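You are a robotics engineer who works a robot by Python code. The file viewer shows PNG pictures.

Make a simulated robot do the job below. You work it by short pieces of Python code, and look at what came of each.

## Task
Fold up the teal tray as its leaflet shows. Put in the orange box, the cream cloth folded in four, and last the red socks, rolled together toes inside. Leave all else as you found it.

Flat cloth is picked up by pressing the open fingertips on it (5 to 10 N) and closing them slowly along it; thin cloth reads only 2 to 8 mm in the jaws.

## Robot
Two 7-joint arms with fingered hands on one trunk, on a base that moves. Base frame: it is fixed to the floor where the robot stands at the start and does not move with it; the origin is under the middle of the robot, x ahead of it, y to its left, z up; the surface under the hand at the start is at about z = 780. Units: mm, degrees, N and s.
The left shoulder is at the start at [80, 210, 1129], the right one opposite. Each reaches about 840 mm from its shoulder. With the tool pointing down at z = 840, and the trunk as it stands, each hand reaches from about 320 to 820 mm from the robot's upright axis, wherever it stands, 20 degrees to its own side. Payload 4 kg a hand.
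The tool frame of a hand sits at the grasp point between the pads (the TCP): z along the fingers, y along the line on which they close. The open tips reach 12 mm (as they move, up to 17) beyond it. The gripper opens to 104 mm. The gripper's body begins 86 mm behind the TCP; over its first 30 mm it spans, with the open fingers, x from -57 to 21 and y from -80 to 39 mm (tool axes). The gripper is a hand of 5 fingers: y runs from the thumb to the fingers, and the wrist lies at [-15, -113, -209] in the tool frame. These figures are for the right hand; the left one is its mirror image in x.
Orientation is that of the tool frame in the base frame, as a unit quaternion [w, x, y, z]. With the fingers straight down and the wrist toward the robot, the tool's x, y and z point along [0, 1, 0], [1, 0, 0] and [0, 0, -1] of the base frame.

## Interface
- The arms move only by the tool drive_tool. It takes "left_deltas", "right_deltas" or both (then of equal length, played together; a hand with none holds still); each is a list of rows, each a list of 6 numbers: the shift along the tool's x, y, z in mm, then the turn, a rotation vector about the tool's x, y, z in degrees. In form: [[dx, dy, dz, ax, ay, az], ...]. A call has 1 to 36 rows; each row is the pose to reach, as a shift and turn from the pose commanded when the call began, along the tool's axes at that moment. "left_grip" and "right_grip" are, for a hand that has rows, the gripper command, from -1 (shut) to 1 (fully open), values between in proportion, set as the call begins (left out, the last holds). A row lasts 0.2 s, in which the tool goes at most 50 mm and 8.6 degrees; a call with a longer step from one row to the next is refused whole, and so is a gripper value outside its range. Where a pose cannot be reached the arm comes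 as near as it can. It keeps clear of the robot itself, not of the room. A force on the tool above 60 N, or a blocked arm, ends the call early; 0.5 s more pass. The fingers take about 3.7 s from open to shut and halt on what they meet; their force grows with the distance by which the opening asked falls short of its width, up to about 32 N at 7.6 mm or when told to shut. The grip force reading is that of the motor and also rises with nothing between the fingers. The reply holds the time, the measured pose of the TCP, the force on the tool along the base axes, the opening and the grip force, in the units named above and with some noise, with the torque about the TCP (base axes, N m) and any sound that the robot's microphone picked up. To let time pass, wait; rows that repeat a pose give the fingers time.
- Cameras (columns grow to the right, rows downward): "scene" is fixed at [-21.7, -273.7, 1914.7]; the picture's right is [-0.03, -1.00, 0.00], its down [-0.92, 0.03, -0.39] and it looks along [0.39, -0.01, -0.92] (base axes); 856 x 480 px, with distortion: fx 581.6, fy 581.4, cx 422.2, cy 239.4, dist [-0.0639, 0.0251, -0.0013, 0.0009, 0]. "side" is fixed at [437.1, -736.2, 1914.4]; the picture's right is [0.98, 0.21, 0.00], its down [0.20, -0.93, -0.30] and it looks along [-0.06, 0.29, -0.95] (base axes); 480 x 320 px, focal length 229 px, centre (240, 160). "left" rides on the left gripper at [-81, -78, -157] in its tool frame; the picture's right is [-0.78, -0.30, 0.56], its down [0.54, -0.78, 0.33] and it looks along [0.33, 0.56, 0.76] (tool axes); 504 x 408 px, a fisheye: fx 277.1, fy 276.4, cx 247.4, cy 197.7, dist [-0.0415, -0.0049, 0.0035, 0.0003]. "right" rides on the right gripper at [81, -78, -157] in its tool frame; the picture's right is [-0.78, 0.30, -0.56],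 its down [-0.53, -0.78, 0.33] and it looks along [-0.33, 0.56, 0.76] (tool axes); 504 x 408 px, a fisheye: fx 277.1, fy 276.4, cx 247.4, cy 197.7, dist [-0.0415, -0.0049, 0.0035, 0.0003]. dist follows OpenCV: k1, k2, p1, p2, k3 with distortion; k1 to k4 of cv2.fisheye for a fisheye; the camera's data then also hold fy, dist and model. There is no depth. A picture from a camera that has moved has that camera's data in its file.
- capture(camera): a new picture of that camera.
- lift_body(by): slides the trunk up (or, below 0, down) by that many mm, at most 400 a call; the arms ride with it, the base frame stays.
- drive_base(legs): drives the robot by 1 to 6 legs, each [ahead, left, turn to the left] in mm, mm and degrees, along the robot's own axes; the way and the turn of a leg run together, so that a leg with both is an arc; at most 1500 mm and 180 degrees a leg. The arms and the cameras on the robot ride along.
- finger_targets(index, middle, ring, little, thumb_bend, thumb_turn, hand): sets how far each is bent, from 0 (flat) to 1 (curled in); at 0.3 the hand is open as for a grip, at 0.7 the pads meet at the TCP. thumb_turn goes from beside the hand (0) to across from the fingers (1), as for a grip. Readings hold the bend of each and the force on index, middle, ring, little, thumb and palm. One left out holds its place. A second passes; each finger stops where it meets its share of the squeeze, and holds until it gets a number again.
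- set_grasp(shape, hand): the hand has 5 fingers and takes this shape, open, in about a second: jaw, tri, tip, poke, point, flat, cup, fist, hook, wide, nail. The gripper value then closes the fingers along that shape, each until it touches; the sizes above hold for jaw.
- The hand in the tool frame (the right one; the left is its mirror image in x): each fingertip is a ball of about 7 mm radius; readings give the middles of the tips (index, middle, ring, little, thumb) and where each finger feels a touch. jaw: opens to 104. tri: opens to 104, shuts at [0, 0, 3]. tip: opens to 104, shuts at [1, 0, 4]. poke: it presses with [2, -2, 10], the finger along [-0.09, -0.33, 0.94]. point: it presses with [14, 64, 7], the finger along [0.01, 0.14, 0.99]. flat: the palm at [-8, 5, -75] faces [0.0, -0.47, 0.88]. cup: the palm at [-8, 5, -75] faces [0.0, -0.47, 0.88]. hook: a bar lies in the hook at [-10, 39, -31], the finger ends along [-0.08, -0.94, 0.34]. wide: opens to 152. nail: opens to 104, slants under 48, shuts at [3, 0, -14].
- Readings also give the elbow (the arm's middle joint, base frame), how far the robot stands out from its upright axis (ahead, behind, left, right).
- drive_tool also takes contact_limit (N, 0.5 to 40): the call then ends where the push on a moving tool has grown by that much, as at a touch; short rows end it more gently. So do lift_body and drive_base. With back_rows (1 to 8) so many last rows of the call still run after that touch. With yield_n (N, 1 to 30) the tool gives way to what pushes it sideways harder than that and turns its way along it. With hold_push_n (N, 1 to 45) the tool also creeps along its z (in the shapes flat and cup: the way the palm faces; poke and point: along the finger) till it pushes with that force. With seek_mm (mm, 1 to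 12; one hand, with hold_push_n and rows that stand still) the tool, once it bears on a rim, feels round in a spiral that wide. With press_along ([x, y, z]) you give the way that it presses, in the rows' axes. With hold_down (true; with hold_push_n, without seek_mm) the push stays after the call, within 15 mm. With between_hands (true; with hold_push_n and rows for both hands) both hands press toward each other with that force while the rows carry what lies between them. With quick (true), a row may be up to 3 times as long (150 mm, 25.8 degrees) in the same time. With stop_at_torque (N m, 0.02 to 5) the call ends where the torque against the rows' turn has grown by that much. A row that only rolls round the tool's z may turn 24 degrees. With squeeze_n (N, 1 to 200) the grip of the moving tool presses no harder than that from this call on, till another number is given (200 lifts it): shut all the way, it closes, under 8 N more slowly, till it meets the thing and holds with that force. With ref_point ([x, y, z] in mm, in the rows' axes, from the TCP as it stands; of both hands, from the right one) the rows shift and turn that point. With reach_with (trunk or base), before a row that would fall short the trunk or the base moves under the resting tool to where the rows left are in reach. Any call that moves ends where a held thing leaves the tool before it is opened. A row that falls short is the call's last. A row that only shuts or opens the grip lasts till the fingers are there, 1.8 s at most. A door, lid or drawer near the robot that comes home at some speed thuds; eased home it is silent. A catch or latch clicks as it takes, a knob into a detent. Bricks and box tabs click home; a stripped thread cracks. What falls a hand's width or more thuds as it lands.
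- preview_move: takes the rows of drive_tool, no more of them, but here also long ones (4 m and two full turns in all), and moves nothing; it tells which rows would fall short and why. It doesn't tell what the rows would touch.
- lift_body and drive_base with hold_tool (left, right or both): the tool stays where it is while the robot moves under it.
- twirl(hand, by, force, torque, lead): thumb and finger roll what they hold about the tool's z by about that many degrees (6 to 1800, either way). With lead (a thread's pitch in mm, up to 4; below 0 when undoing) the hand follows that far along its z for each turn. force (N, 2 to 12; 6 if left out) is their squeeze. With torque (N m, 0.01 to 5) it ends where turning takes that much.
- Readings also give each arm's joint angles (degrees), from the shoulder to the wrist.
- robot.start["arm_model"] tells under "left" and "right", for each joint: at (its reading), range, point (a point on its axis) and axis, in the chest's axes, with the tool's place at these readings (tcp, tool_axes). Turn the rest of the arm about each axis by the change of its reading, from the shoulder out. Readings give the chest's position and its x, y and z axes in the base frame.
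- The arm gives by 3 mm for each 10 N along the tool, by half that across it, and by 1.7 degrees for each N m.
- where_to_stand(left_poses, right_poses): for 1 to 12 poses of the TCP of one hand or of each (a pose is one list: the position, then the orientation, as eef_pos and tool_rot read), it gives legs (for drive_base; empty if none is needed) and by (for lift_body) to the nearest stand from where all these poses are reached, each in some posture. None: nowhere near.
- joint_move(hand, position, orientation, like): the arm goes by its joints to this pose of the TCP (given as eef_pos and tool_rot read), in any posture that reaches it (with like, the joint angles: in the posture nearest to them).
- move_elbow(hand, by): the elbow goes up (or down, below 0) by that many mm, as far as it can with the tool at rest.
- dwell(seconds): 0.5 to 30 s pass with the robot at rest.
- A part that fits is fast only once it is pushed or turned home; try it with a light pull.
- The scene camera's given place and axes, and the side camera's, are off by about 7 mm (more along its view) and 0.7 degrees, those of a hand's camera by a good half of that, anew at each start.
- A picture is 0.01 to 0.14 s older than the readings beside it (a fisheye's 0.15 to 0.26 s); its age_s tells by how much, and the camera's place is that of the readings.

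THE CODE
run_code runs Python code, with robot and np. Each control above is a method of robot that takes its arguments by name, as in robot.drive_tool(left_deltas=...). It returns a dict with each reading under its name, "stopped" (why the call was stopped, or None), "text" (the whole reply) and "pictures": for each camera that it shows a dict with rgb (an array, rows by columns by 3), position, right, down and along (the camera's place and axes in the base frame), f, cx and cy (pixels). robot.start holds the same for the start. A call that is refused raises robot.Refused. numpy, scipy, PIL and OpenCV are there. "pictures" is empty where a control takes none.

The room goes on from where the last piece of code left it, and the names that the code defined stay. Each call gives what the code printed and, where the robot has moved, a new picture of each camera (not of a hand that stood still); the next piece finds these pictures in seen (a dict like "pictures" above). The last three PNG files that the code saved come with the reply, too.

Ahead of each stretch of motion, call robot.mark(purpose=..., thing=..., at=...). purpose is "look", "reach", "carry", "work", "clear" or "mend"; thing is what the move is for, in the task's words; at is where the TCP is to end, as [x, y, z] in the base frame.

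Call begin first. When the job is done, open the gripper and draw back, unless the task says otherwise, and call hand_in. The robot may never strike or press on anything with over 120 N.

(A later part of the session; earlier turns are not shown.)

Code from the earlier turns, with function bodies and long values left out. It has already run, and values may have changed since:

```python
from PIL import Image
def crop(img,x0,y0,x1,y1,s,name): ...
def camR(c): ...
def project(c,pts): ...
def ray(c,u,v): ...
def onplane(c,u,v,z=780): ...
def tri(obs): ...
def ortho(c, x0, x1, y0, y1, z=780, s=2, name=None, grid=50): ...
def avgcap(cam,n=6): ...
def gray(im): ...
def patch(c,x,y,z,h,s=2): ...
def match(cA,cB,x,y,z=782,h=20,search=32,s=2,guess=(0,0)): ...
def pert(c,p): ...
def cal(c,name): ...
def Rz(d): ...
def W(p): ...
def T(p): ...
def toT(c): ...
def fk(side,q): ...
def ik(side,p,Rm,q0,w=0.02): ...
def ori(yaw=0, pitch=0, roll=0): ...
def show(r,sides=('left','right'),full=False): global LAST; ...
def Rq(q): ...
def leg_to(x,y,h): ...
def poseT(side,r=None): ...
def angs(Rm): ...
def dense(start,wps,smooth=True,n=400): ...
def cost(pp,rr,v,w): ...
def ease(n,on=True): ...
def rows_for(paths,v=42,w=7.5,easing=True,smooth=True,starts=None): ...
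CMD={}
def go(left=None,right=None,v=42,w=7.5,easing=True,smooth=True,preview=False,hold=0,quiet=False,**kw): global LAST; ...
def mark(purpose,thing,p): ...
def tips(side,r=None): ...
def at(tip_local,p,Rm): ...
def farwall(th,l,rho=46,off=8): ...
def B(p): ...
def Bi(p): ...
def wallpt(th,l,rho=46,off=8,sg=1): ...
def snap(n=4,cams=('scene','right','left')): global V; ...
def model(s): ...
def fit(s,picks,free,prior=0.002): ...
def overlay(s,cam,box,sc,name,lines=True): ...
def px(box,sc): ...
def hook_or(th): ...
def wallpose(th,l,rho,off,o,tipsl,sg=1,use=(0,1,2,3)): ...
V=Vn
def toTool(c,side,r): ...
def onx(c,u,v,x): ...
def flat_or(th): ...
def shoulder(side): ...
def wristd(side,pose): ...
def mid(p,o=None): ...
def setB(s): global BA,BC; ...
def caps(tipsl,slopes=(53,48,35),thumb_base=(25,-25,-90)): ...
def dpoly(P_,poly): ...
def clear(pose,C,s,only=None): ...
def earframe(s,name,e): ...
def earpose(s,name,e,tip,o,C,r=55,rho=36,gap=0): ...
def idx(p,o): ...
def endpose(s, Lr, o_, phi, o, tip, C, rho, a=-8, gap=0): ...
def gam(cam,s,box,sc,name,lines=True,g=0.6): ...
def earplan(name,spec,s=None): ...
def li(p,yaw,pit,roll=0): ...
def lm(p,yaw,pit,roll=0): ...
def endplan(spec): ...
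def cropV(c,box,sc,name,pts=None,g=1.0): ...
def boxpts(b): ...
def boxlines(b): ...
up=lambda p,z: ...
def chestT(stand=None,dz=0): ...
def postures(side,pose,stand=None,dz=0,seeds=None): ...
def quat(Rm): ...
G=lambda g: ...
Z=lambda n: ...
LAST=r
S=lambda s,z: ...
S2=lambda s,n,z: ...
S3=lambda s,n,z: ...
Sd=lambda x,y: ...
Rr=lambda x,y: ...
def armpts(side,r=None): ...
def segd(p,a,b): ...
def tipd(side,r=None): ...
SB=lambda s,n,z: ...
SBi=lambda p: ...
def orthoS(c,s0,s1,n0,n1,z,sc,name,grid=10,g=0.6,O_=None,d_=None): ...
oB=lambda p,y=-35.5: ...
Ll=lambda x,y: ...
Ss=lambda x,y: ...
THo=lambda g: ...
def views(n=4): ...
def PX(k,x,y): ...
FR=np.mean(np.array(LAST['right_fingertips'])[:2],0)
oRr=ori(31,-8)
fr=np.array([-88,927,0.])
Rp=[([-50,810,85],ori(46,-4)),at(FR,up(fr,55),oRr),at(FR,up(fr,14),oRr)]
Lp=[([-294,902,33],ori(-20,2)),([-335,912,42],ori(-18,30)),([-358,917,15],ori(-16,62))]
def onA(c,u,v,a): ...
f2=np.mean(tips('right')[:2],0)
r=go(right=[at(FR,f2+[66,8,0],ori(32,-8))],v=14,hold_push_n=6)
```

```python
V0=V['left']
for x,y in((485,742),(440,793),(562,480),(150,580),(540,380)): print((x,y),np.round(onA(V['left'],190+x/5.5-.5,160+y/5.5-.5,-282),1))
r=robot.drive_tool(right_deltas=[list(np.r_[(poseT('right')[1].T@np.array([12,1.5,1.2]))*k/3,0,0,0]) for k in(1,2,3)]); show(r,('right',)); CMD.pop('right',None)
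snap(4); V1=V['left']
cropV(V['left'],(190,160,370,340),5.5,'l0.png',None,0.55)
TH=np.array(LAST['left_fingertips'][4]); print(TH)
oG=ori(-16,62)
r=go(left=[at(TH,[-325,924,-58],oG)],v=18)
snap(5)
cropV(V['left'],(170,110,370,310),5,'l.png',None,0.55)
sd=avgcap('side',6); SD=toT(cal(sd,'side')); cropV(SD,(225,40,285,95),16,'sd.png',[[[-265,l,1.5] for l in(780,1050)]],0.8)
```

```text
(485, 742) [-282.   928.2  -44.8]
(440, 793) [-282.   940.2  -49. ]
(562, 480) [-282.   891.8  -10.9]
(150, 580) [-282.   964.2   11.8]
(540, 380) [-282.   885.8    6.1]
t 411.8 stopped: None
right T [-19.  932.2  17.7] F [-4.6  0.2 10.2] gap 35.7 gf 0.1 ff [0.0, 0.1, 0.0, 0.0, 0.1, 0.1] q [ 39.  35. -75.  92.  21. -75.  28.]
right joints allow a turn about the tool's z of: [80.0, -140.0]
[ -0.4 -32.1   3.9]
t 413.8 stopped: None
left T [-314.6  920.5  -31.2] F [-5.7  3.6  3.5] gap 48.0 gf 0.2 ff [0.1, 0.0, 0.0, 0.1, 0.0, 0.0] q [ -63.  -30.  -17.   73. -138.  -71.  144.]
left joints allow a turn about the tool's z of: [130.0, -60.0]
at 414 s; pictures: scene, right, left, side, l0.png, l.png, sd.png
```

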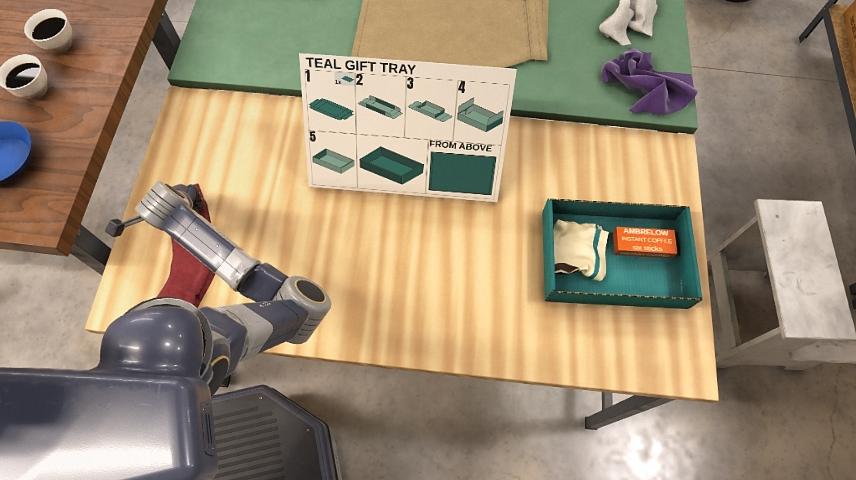

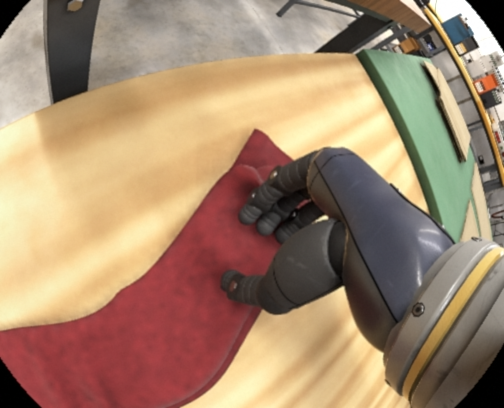

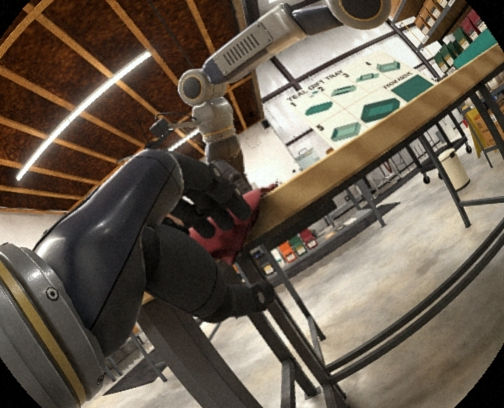

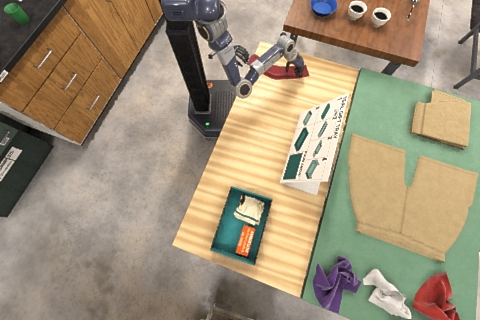

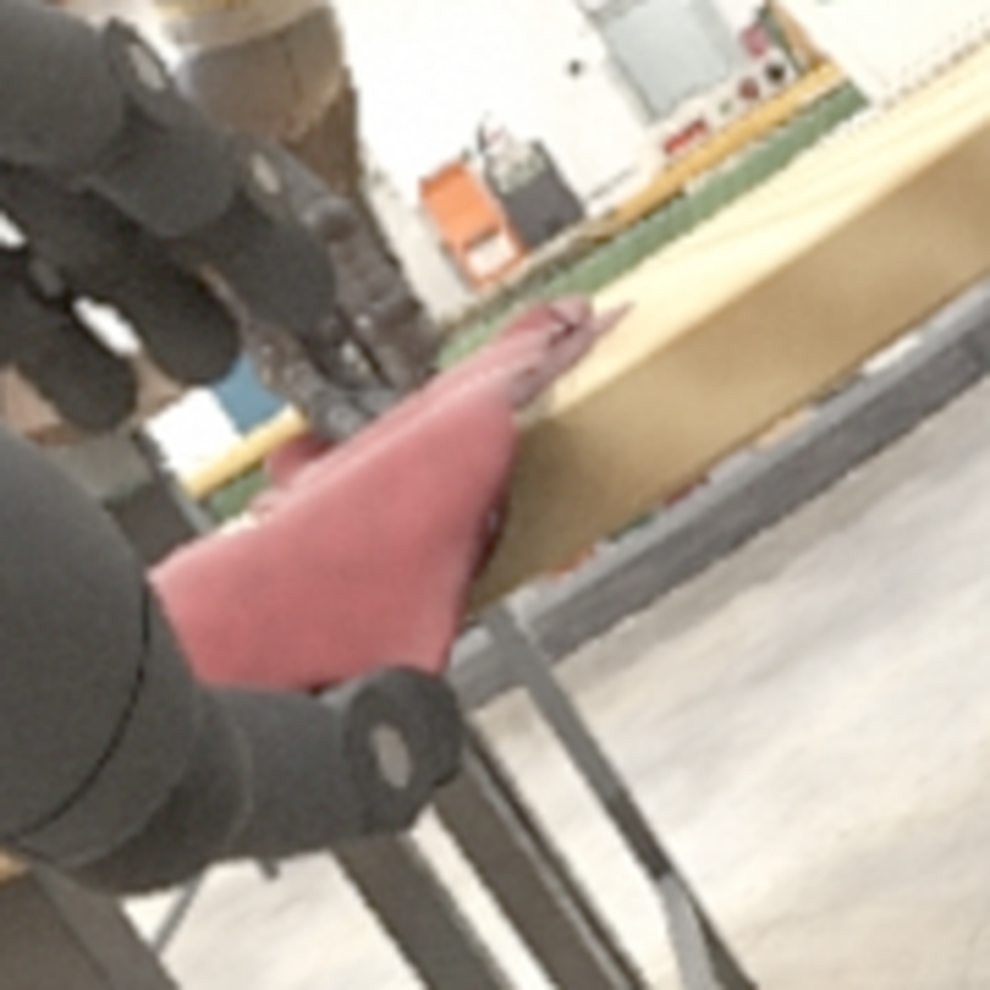

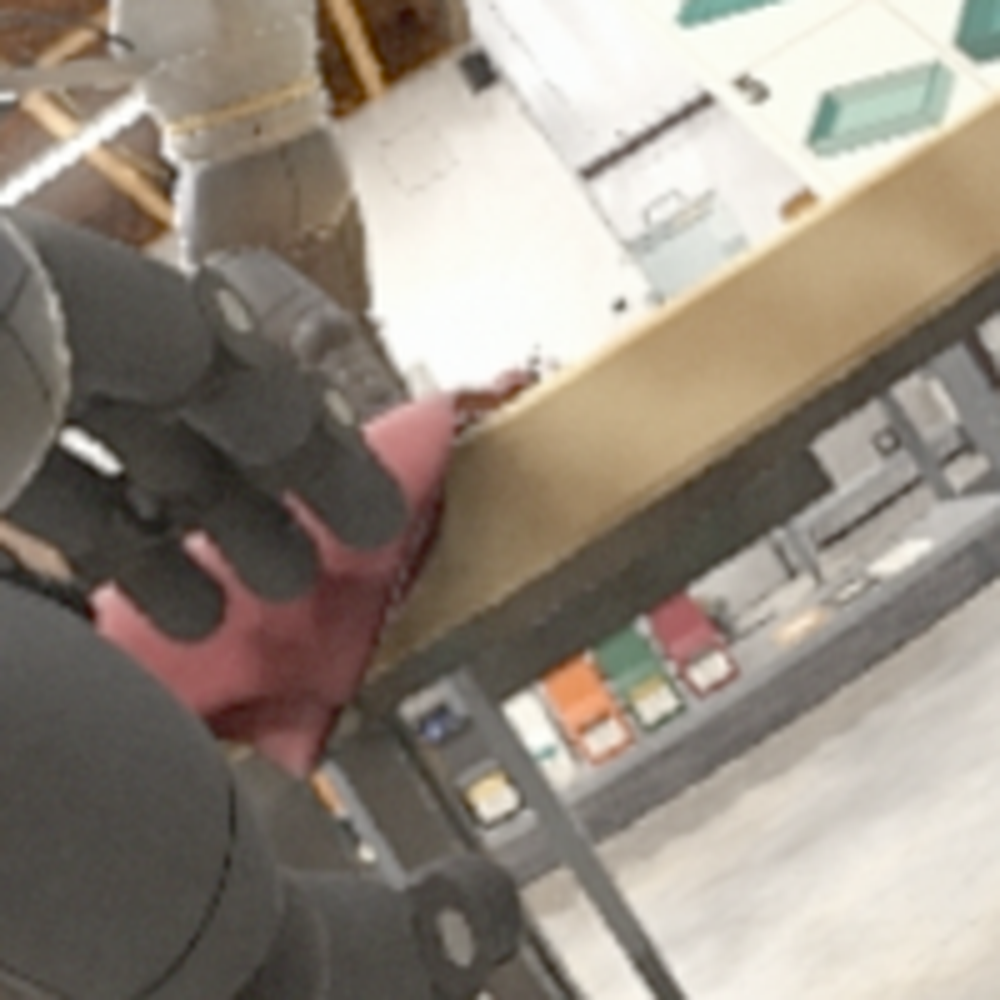

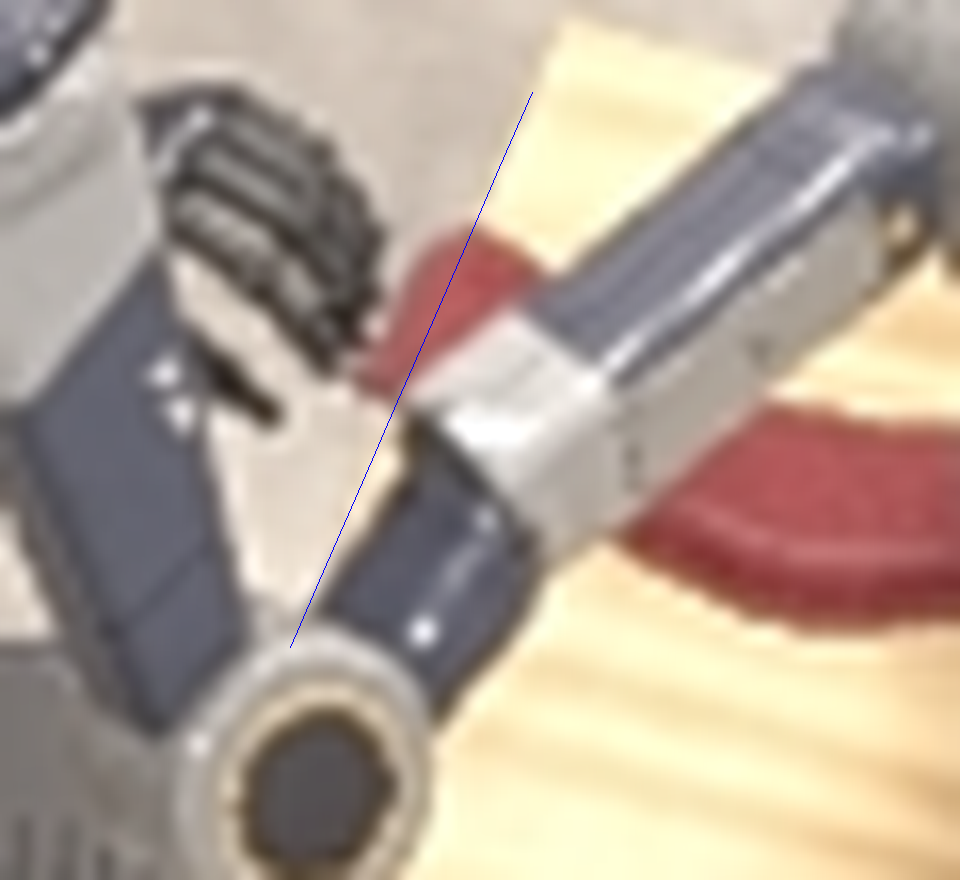

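```python
import inspect, time
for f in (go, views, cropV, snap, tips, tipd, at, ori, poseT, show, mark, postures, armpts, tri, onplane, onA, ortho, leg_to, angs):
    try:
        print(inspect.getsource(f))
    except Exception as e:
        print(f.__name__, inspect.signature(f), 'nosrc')
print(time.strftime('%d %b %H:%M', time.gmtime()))
V=snap(3)
from PIL import Image
for k in ('left','right','side'):
    im=Image.fromarray(np.asarray(V[k]['rgb']).clip(0,255).astype(np.uint8))
    im=im.resize((im.width*2,im.height*2),Image.LANCZOS); im.save(f'{k}_now.png')
```

```text
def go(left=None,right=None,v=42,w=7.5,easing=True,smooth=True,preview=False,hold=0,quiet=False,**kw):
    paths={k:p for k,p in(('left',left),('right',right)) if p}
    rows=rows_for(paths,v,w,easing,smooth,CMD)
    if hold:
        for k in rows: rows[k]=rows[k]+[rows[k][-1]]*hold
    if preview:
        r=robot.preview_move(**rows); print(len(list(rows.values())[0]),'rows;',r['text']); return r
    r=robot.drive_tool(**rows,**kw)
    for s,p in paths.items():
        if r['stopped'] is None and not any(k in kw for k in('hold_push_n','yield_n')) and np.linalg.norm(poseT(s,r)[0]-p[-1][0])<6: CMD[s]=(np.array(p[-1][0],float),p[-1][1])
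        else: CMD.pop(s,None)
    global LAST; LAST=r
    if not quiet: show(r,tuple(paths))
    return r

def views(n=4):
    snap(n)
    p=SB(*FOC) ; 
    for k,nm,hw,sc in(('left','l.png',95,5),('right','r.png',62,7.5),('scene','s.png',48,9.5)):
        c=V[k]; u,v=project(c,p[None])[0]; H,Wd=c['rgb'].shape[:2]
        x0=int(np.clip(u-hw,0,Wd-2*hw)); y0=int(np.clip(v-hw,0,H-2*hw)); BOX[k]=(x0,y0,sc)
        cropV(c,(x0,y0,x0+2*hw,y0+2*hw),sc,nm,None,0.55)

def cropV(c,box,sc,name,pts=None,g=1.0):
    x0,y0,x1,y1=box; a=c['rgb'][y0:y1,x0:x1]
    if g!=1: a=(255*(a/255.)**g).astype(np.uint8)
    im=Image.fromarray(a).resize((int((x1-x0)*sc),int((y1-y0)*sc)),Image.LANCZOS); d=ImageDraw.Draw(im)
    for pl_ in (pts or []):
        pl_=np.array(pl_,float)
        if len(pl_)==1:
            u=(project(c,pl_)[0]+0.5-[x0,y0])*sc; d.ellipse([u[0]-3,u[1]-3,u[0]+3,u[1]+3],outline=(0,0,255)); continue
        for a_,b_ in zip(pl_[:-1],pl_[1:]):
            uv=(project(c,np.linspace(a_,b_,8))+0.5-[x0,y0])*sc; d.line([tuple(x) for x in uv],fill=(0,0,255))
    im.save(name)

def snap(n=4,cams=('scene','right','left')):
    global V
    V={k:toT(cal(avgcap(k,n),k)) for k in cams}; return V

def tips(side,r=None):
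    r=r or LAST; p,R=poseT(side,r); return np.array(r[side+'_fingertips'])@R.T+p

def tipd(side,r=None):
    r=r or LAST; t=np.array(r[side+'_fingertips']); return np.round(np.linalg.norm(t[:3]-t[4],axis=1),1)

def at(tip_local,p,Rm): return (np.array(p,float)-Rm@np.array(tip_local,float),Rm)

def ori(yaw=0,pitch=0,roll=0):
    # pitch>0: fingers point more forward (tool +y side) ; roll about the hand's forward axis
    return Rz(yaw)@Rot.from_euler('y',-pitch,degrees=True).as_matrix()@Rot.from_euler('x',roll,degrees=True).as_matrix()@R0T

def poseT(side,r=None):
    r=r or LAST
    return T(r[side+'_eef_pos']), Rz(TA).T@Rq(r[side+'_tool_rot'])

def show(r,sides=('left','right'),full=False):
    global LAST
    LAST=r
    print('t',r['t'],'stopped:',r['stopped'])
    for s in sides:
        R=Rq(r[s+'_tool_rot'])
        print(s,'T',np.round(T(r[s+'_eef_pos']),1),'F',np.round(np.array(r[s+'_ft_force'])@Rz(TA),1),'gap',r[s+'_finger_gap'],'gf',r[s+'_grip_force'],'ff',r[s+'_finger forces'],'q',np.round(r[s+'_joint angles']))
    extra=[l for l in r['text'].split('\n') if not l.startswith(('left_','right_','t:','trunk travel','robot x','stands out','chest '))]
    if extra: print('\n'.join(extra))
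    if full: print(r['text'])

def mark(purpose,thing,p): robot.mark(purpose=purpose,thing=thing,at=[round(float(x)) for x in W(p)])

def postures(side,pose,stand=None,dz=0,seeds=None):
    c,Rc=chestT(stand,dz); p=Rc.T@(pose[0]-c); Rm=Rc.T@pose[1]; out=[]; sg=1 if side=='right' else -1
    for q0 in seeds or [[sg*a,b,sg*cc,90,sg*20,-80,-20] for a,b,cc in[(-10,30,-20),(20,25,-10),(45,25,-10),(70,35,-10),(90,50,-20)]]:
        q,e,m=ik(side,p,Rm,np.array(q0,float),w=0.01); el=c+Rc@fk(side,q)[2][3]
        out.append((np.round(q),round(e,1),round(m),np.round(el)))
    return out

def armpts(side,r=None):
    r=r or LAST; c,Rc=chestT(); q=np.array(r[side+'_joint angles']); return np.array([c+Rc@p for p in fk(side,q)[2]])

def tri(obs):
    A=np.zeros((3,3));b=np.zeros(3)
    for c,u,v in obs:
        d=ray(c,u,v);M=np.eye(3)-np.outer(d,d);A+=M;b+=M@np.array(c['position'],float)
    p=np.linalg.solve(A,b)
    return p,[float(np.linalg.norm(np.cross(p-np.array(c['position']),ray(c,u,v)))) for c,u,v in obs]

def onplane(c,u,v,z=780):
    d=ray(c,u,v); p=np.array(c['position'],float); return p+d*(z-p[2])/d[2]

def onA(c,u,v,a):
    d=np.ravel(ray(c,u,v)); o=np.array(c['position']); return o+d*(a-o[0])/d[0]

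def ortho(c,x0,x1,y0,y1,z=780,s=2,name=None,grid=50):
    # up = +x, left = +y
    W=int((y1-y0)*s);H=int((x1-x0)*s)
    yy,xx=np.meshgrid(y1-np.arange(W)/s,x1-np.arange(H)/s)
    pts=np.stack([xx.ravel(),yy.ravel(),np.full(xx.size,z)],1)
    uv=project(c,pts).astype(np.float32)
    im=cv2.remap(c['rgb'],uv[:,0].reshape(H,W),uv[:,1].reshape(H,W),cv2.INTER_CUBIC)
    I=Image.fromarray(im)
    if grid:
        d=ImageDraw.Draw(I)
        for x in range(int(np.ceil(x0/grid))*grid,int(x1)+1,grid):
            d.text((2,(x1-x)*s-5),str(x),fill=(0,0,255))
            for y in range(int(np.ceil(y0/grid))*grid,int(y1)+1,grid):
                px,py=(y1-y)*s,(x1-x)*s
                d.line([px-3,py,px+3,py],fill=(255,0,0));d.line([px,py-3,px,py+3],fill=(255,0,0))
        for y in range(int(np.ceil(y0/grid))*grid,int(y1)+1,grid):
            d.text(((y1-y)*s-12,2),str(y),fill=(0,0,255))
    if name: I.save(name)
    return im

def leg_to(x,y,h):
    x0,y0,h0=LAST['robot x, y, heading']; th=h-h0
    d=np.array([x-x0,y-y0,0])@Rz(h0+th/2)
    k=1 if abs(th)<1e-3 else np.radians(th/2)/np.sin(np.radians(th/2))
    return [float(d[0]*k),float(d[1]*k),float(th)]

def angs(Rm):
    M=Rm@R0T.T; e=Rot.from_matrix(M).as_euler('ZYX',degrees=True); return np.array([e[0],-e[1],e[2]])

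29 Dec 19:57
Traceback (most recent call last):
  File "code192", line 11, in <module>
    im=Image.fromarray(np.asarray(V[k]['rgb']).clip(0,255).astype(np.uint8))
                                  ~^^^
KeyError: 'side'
at 414 s; pictures: left_now.png, right_now.png
```

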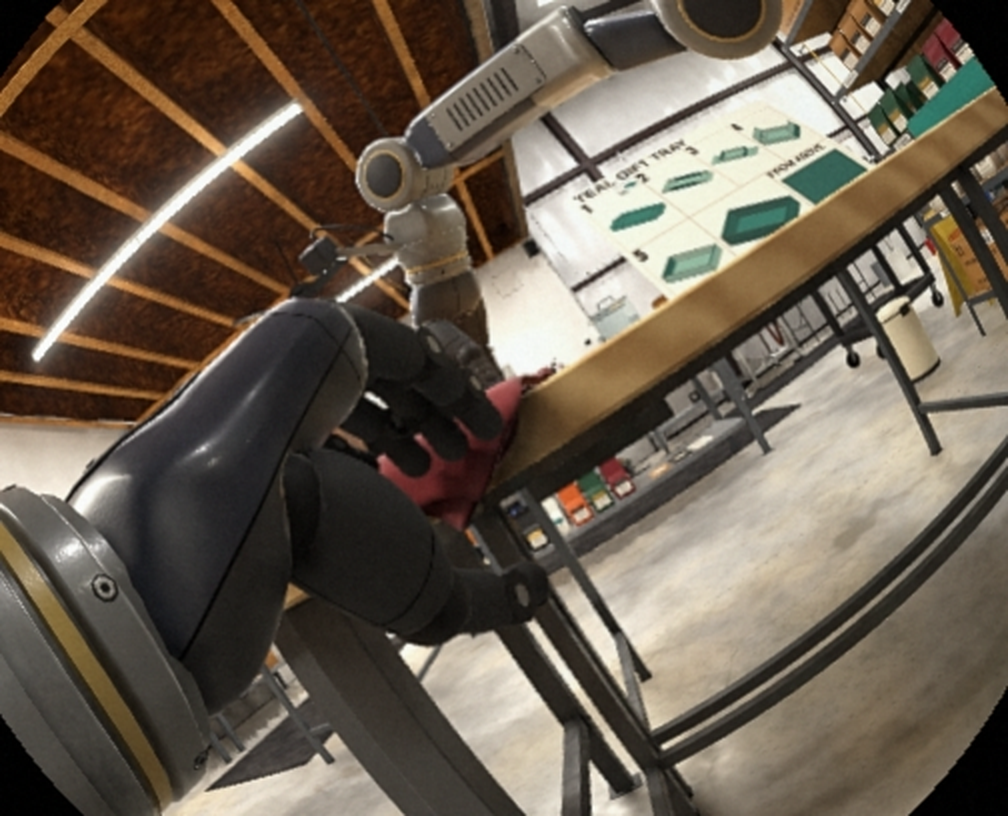

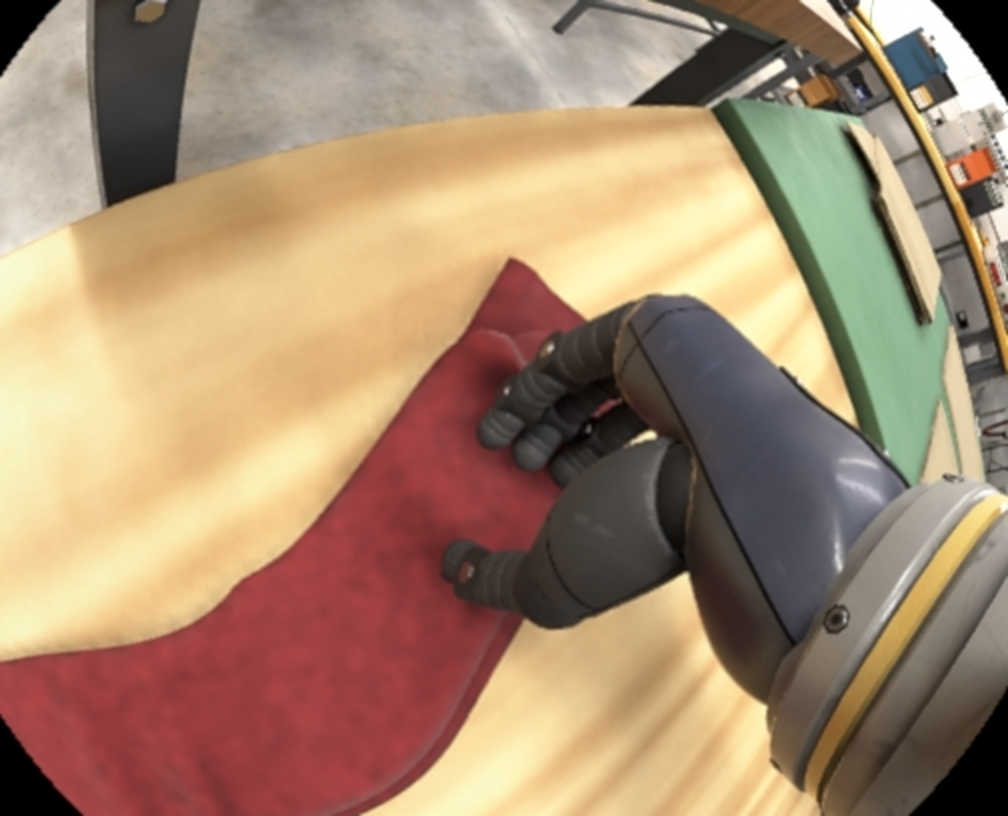

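```python
print(np.round(tips('left'),1)); print(poseT('left')[0], angs(poseT('left')[1])); print(np.round(LAST['left_fingertips'],1))
print(np.round(tips('right'),1))
V=snap(6)
c=V['left']; print(c['position'])
tl=tips('left')
cropV(c,(160,150,310,330),6,'l.png',[[p] for p in tl]+[[(-265,850,1.5),(-265,1000,1.5)],[(-265,850,-33.5),(-265,1000,-33.5)]],0.55)
cs=toT(cal(avgcap('side',6),'side'))
u,v=project(cs,np.array([[-150,930,0.]]))[0]; print(u,v)
cropV(cs,(int(u-60),int(max(0,v-45)),int(u+60),int(v+45)),8,'sd.png',None,0.7)
c=V['scene']; u,v=project(c,np.array([[-150,930,0.]]))[0]; print(u,v)
cropV(c,(int(u-130),int(v-130),int(u+130),min(480,int(v+110))),4,'s.png',None,0.7)
```

```text
[[-298.6  909.8   -6.4]
 [-294.4  925.8   -6.1]
 [-292.9  942.    -3.7]
 [-297.   960.8    4.6]
 [-326.1  923.4  -61.3]]
[-314.63151821  920.45076335  -31.2       ] [-16.43945459  61.54852231   0.366451  ]
[[ -5.7  30.6   4.3]
 [ 10.8  30.6   3.9]
 [ 26.8  31.2   0.1]
 [ 43.8  34.1 -12. ]
 [ -0.4 -32.1   3.9]]
[[ -1.3 950.2  10.1]
 [  8.2 935.2  10.6]
 [ 17.8 921.6  14.3]
 [ 29.  911.3  25.9]
 [-40.8 917.7  18.7]]
[-504.08080231  889.03946102  -26.04119066]
269.30781086959877 65.79666639236355
173.80974917564714 284.86938424128715
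at 414 s; pictures: l.png, sd.png, s.png
```

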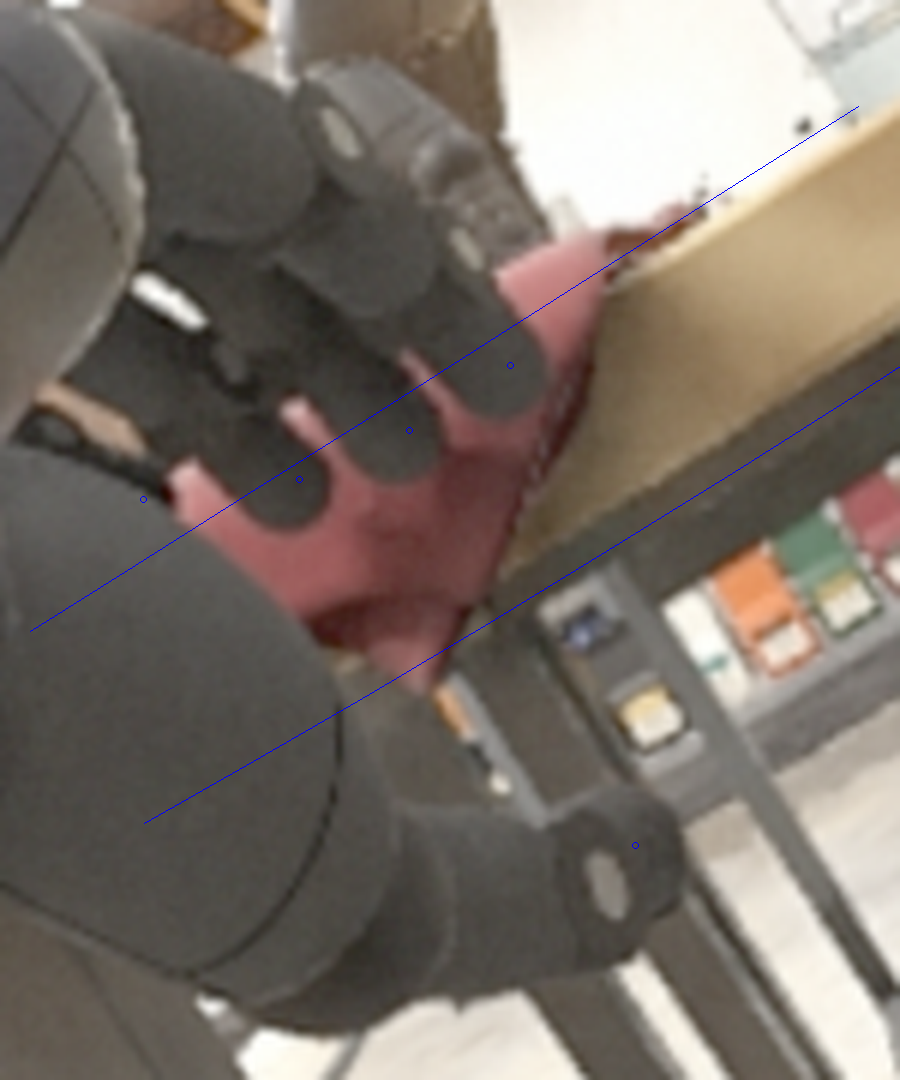

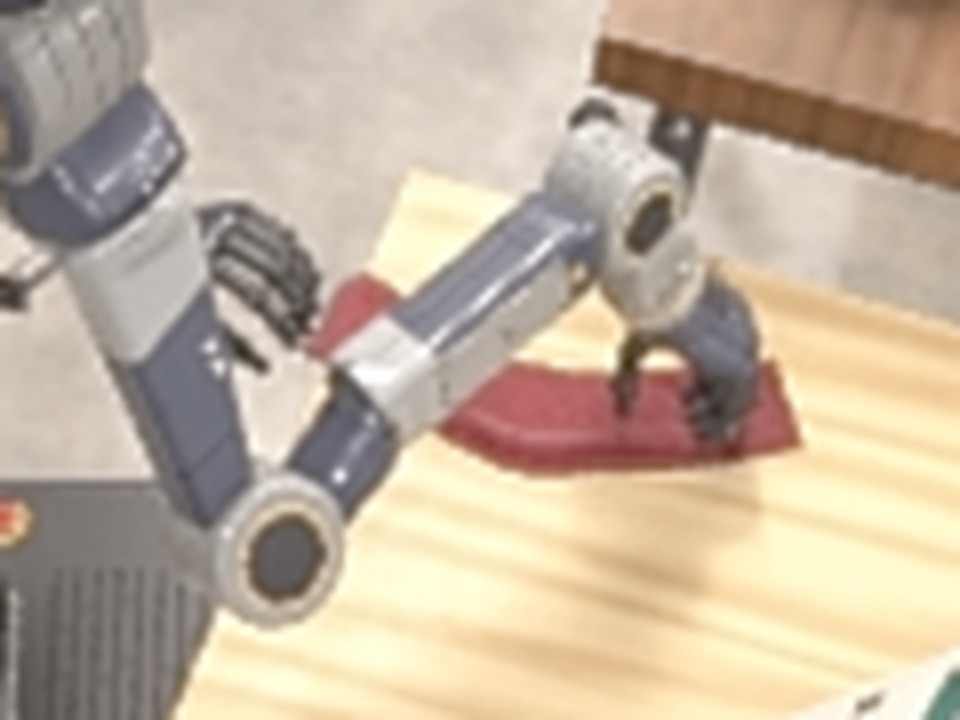

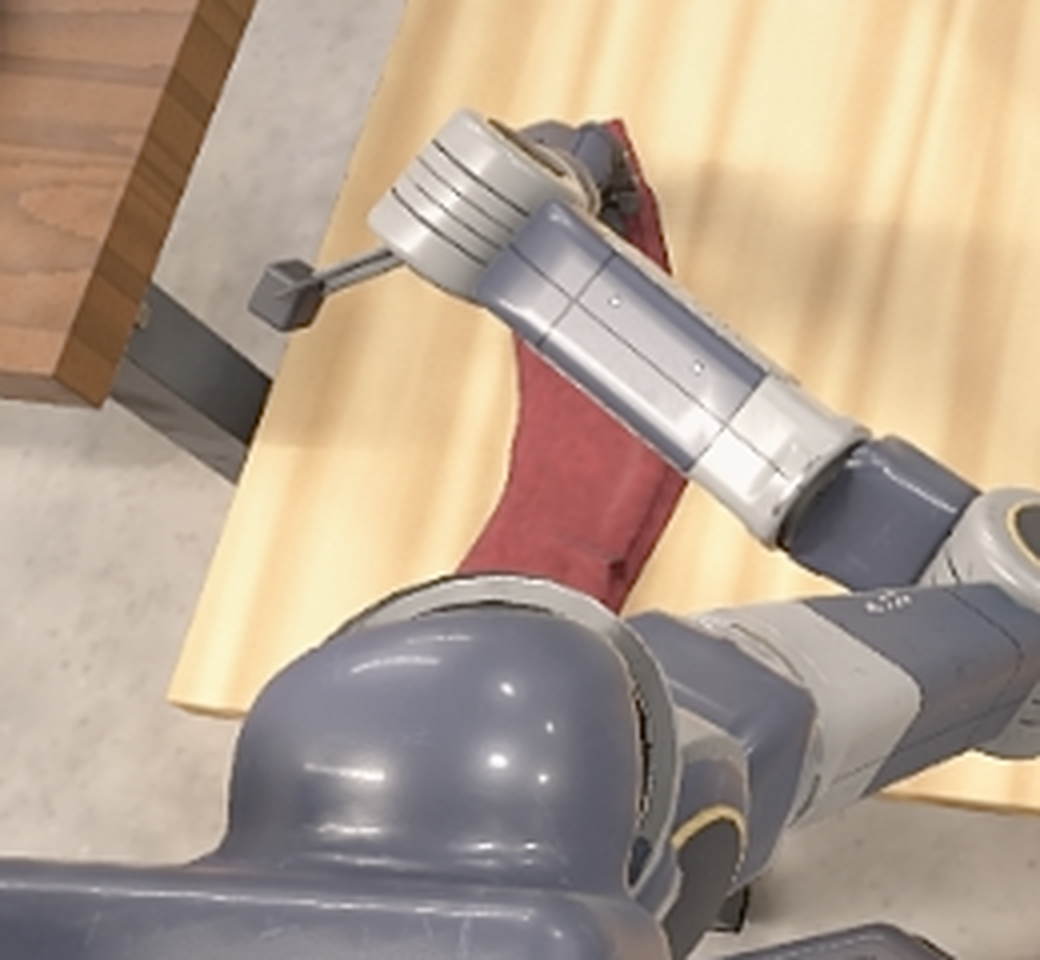

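```python
c=V['left']
print(tri([(c,160+428/6-.5,150+692/6-.5),(cs,209+310/8-.5,20+350/8-.5)]))
for a in(-275,-285,-295):
    print(a,np.round(onA(c,160+428/6-.5,150+692/6-.5,a),1),np.round(onA(c,160+400/6-.5,150+595/6-.5,a),1),np.round(onA(c,160+320/6-.5,150+635/6-.5,a),1),np.round(onA(c,160+480/6-.5,150+600/6-.5,a),1))
print(THo(70), G(70))
oG=ori(-16,62)
th=THo(70)
path=[at(th,(-290,926,-58),oG),at(th,(-274,924,-44),oG),at(th,(-274,924,-6),oG),((-272,924,8),oG),((-262,921,50),ori(-16,35)),((-215,908,65),ori(-16,-10)),((-170,895,40),ori(-16,-45))]
go(left=path,preview=True,v=90,w=30)
```

```text
(array([-292.68723208,  938.90808738,  -39.00736027]), [4.254287074787368, 4.254287074787362])
-275 [-275.   946.7  -37.1] [-275.   942.7  -23.3] [-275.   955.9  -22.3] [-275.   933.3  -29.7]
-285 [-285.   944.2  -36.7] [-285.   940.3  -23.4] [-285.   952.9  -22.4] [-285.   931.3  -29.6]
-295 [-295.   941.7  -36.2] [-295.   938.   -23.5] [-295.   950.   -22.6] [-295.   929.4  -29.4]
[  0.   -43.15   3.  ] 0.34615384615384626
7 rows; left hand would fall short: row 7 (row 7: the arm would meet the other arm; short by 18.0 mm and 10.0 degrees; the last pose is in reach with the trunk moved by 150.0 mm; with reach_with the robot looks for a place from which the rows are in reach)
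left fingertips at the last pose, as now bent (base frame): [[380.0, 183.0, 791.0], [387.0, 199.0, 791.0], [396.0, 212.0, 794.0], [412.0, 223.0, 800.0], [343.0, 206.0, 837.0]]
at 414 s; pictures: scene, side
```

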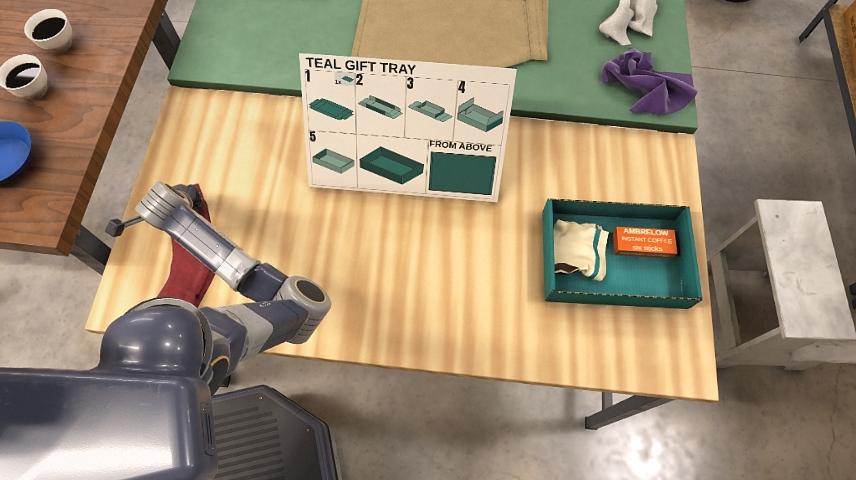

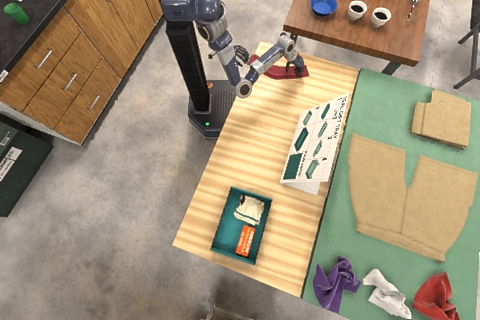

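```python
mark('reach','toes of the red socks',(-262,930,30))
th=THo(70)
path=[at(th,(-322,932,-55),oG),at(th,(-296,935,-54),oG),at(th,(-280,933,-51),oG),at(th,(-275,931,-40),oG),at(th,(-275,930,-10),oG)]
r=go(left=path,v=14,left_grip=G(70),contact_limit=14,smooth=False)
print(np.round(tips('left'),1))
V=snap(4); c=V['left']
cropV(c,(150,130,330,330),5,'l.png',[[p] for p in tips('left')],0.55)
```

```text
t 418.2 stopped: None
left T [-257.8  924.5   25.7] F [-5.1  1.   2.3] gap 72.0 gf 0.1 ff [0.0, 0.1, 0.1, 0.1, 0.0, 0.0] q [ -65.  -32.   -7.   88. -137.  -56.  142.]
left joints allow a turn about the tool's z of: [140.0, -180.0]
[[-237.3  912.5   60.7]
 [-232.2  928.5   60.6]
 [-231.5  944.4   63. ]
 [-236.4  962.8   70.9]
 [-274.8  930.   -14.2]]
at 418 s; pictures: scene, left, side, l.png
```

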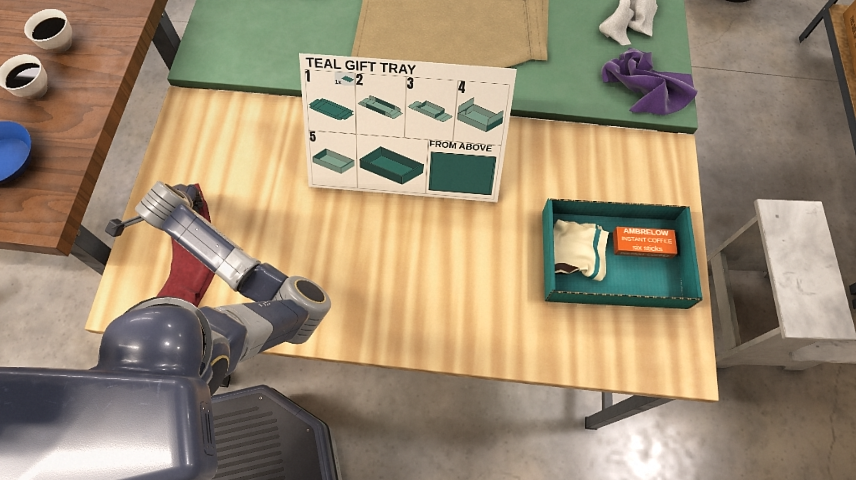

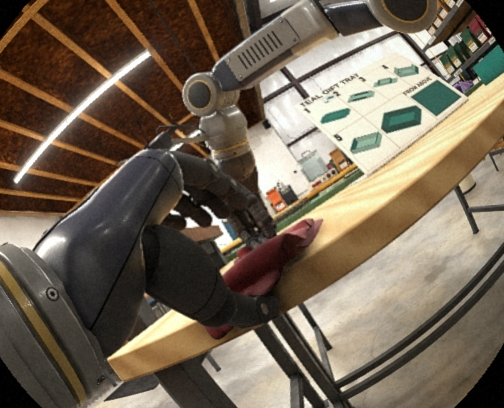

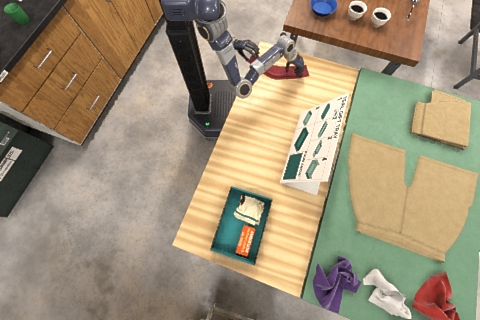

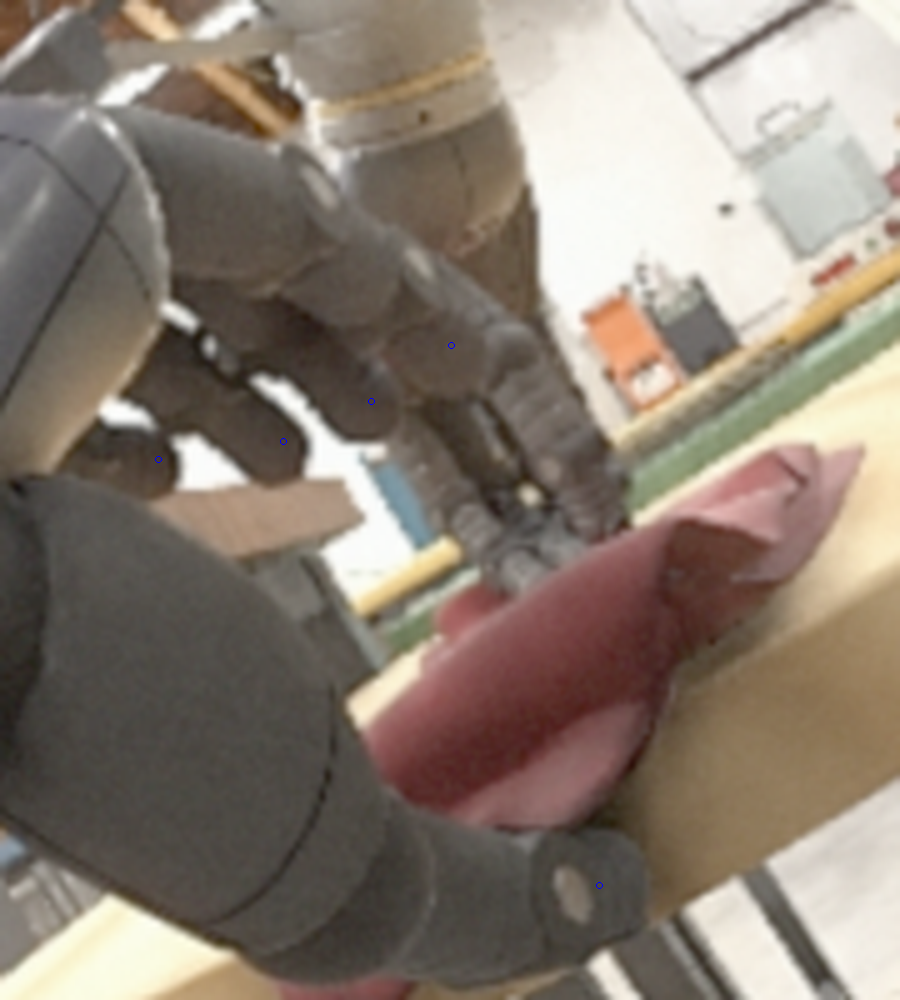

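```python
V=snap(8); c=V['left']; print(c['position'])
cropV(c,(185,205,335,355),7,'l.png',[[p] for p in tips('left')],0.55)
cs=toT(cal(avgcap('side',8),'side'))
cropV(cs,(228,38,288,88),16,'sd.png',[[p] for p in tips('left')],0.7)
for (u,v) in [(214,336),(208,331),(228,330)]:
    print((u,v),[np.round(onA(c,u,v,a)) for a in(-275,-290,-305)])
```

```text
[-447.24093912  892.78679548   31.15693999]
(214, 336) [array([-275.,  974.,  -15.]), array([-290.,  967.,  -11.]), array([-305.,  960.,   -7.])]
(208, 331) [array([-275.,  976.,  -10.]), array([-290.,  969.,   -6.]), array([-305.,  962.,   -3.])]
(228, 330) [array([-275.,  963.,  -15.]), array([-290.,  957.,  -11.]), array([-305.,  951.,   -7.])]
at 418 s; pictures: l.png, sd.png
```

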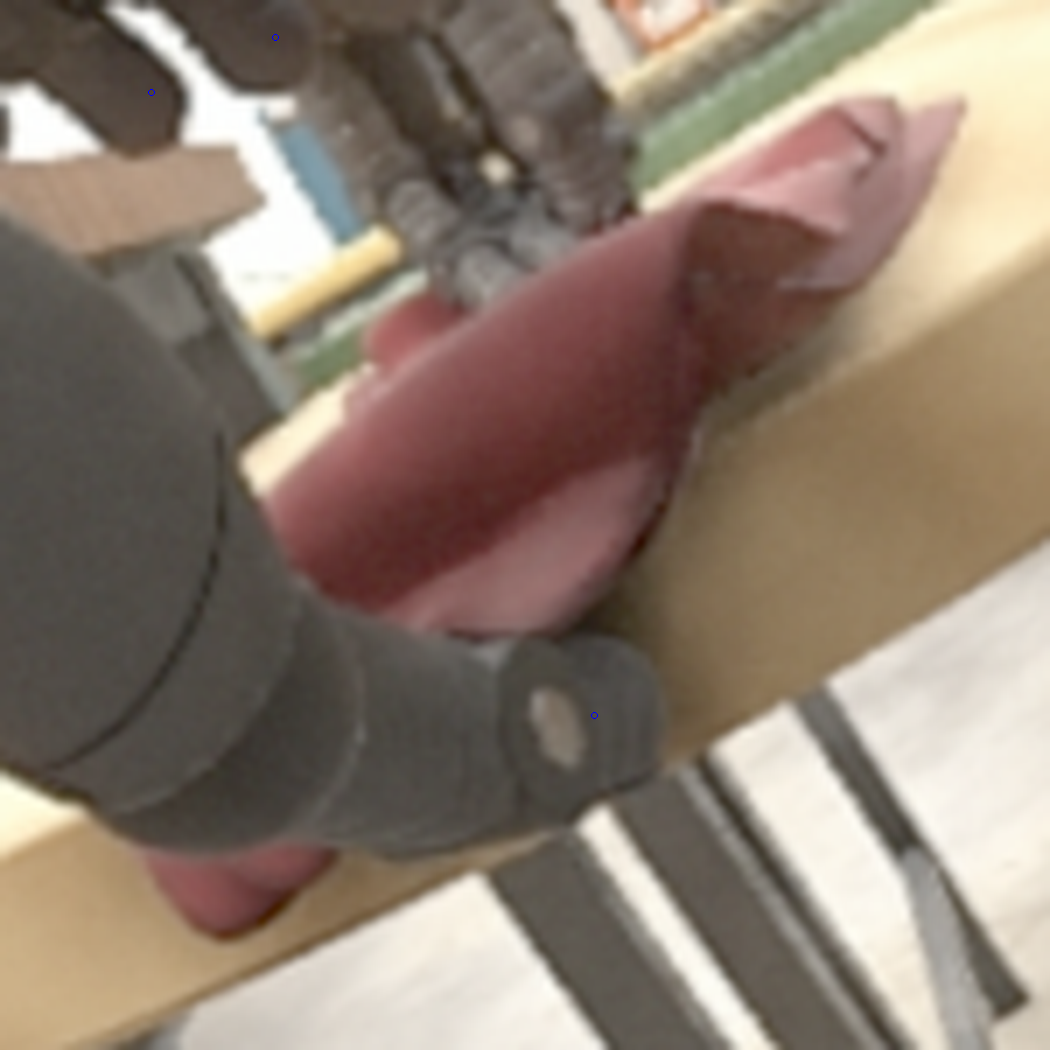

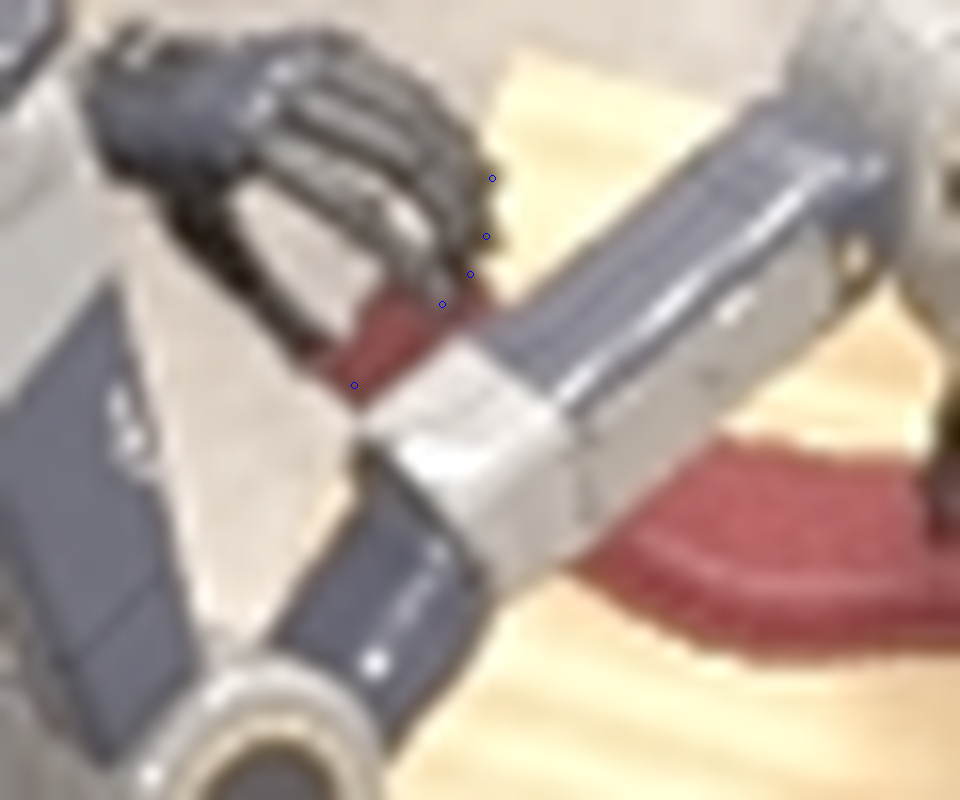

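```python
mark('reach','toes of the red socks',(-255,931,35))
path=[at(THo(58),(-276,933,4),oG),at(THo(44),(-272,935,20),oG),at(THo(36),(-264,934,24),oG)]
r=go(left=path,v=9,left_grip=G(36),smooth=True)
print(np.round(tips('left'),1))
V=snap(6); c=V['left']
cropV(c,(170,150,340,340),6,'l.png',[[p] for p in tips('left')],0.55)
cs=toT(cal(avgcap('side',8),'side'))
cropV(cs,(228,38,288,88),16,'sd.png',[[p] for p in tips('left')],0.7)
```

```text
t 419.4 stopped: None
left T [-255.4  930.3   45.3] F [-4.8  5.3  2. ] gap 37.6 gf 0.0 ff [0.1, 0.1, 0.0, 0.1, 0.0, 0.0] q [ -65.  -34.   -6.   93. -136.  -53.  140.]
left joints allow a turn about the tool's z of: [150.0, -190.0]
[[-242.6  920.1   65. ]
 [-238.2  935.8   64.7]
 [-237.2  952.9   66.2]
 [-241.2  970.    75.2]
 [-265.8  932.7   20.8]]
at 419 s; pictures: scene, left, side, l.png, sd.png
```

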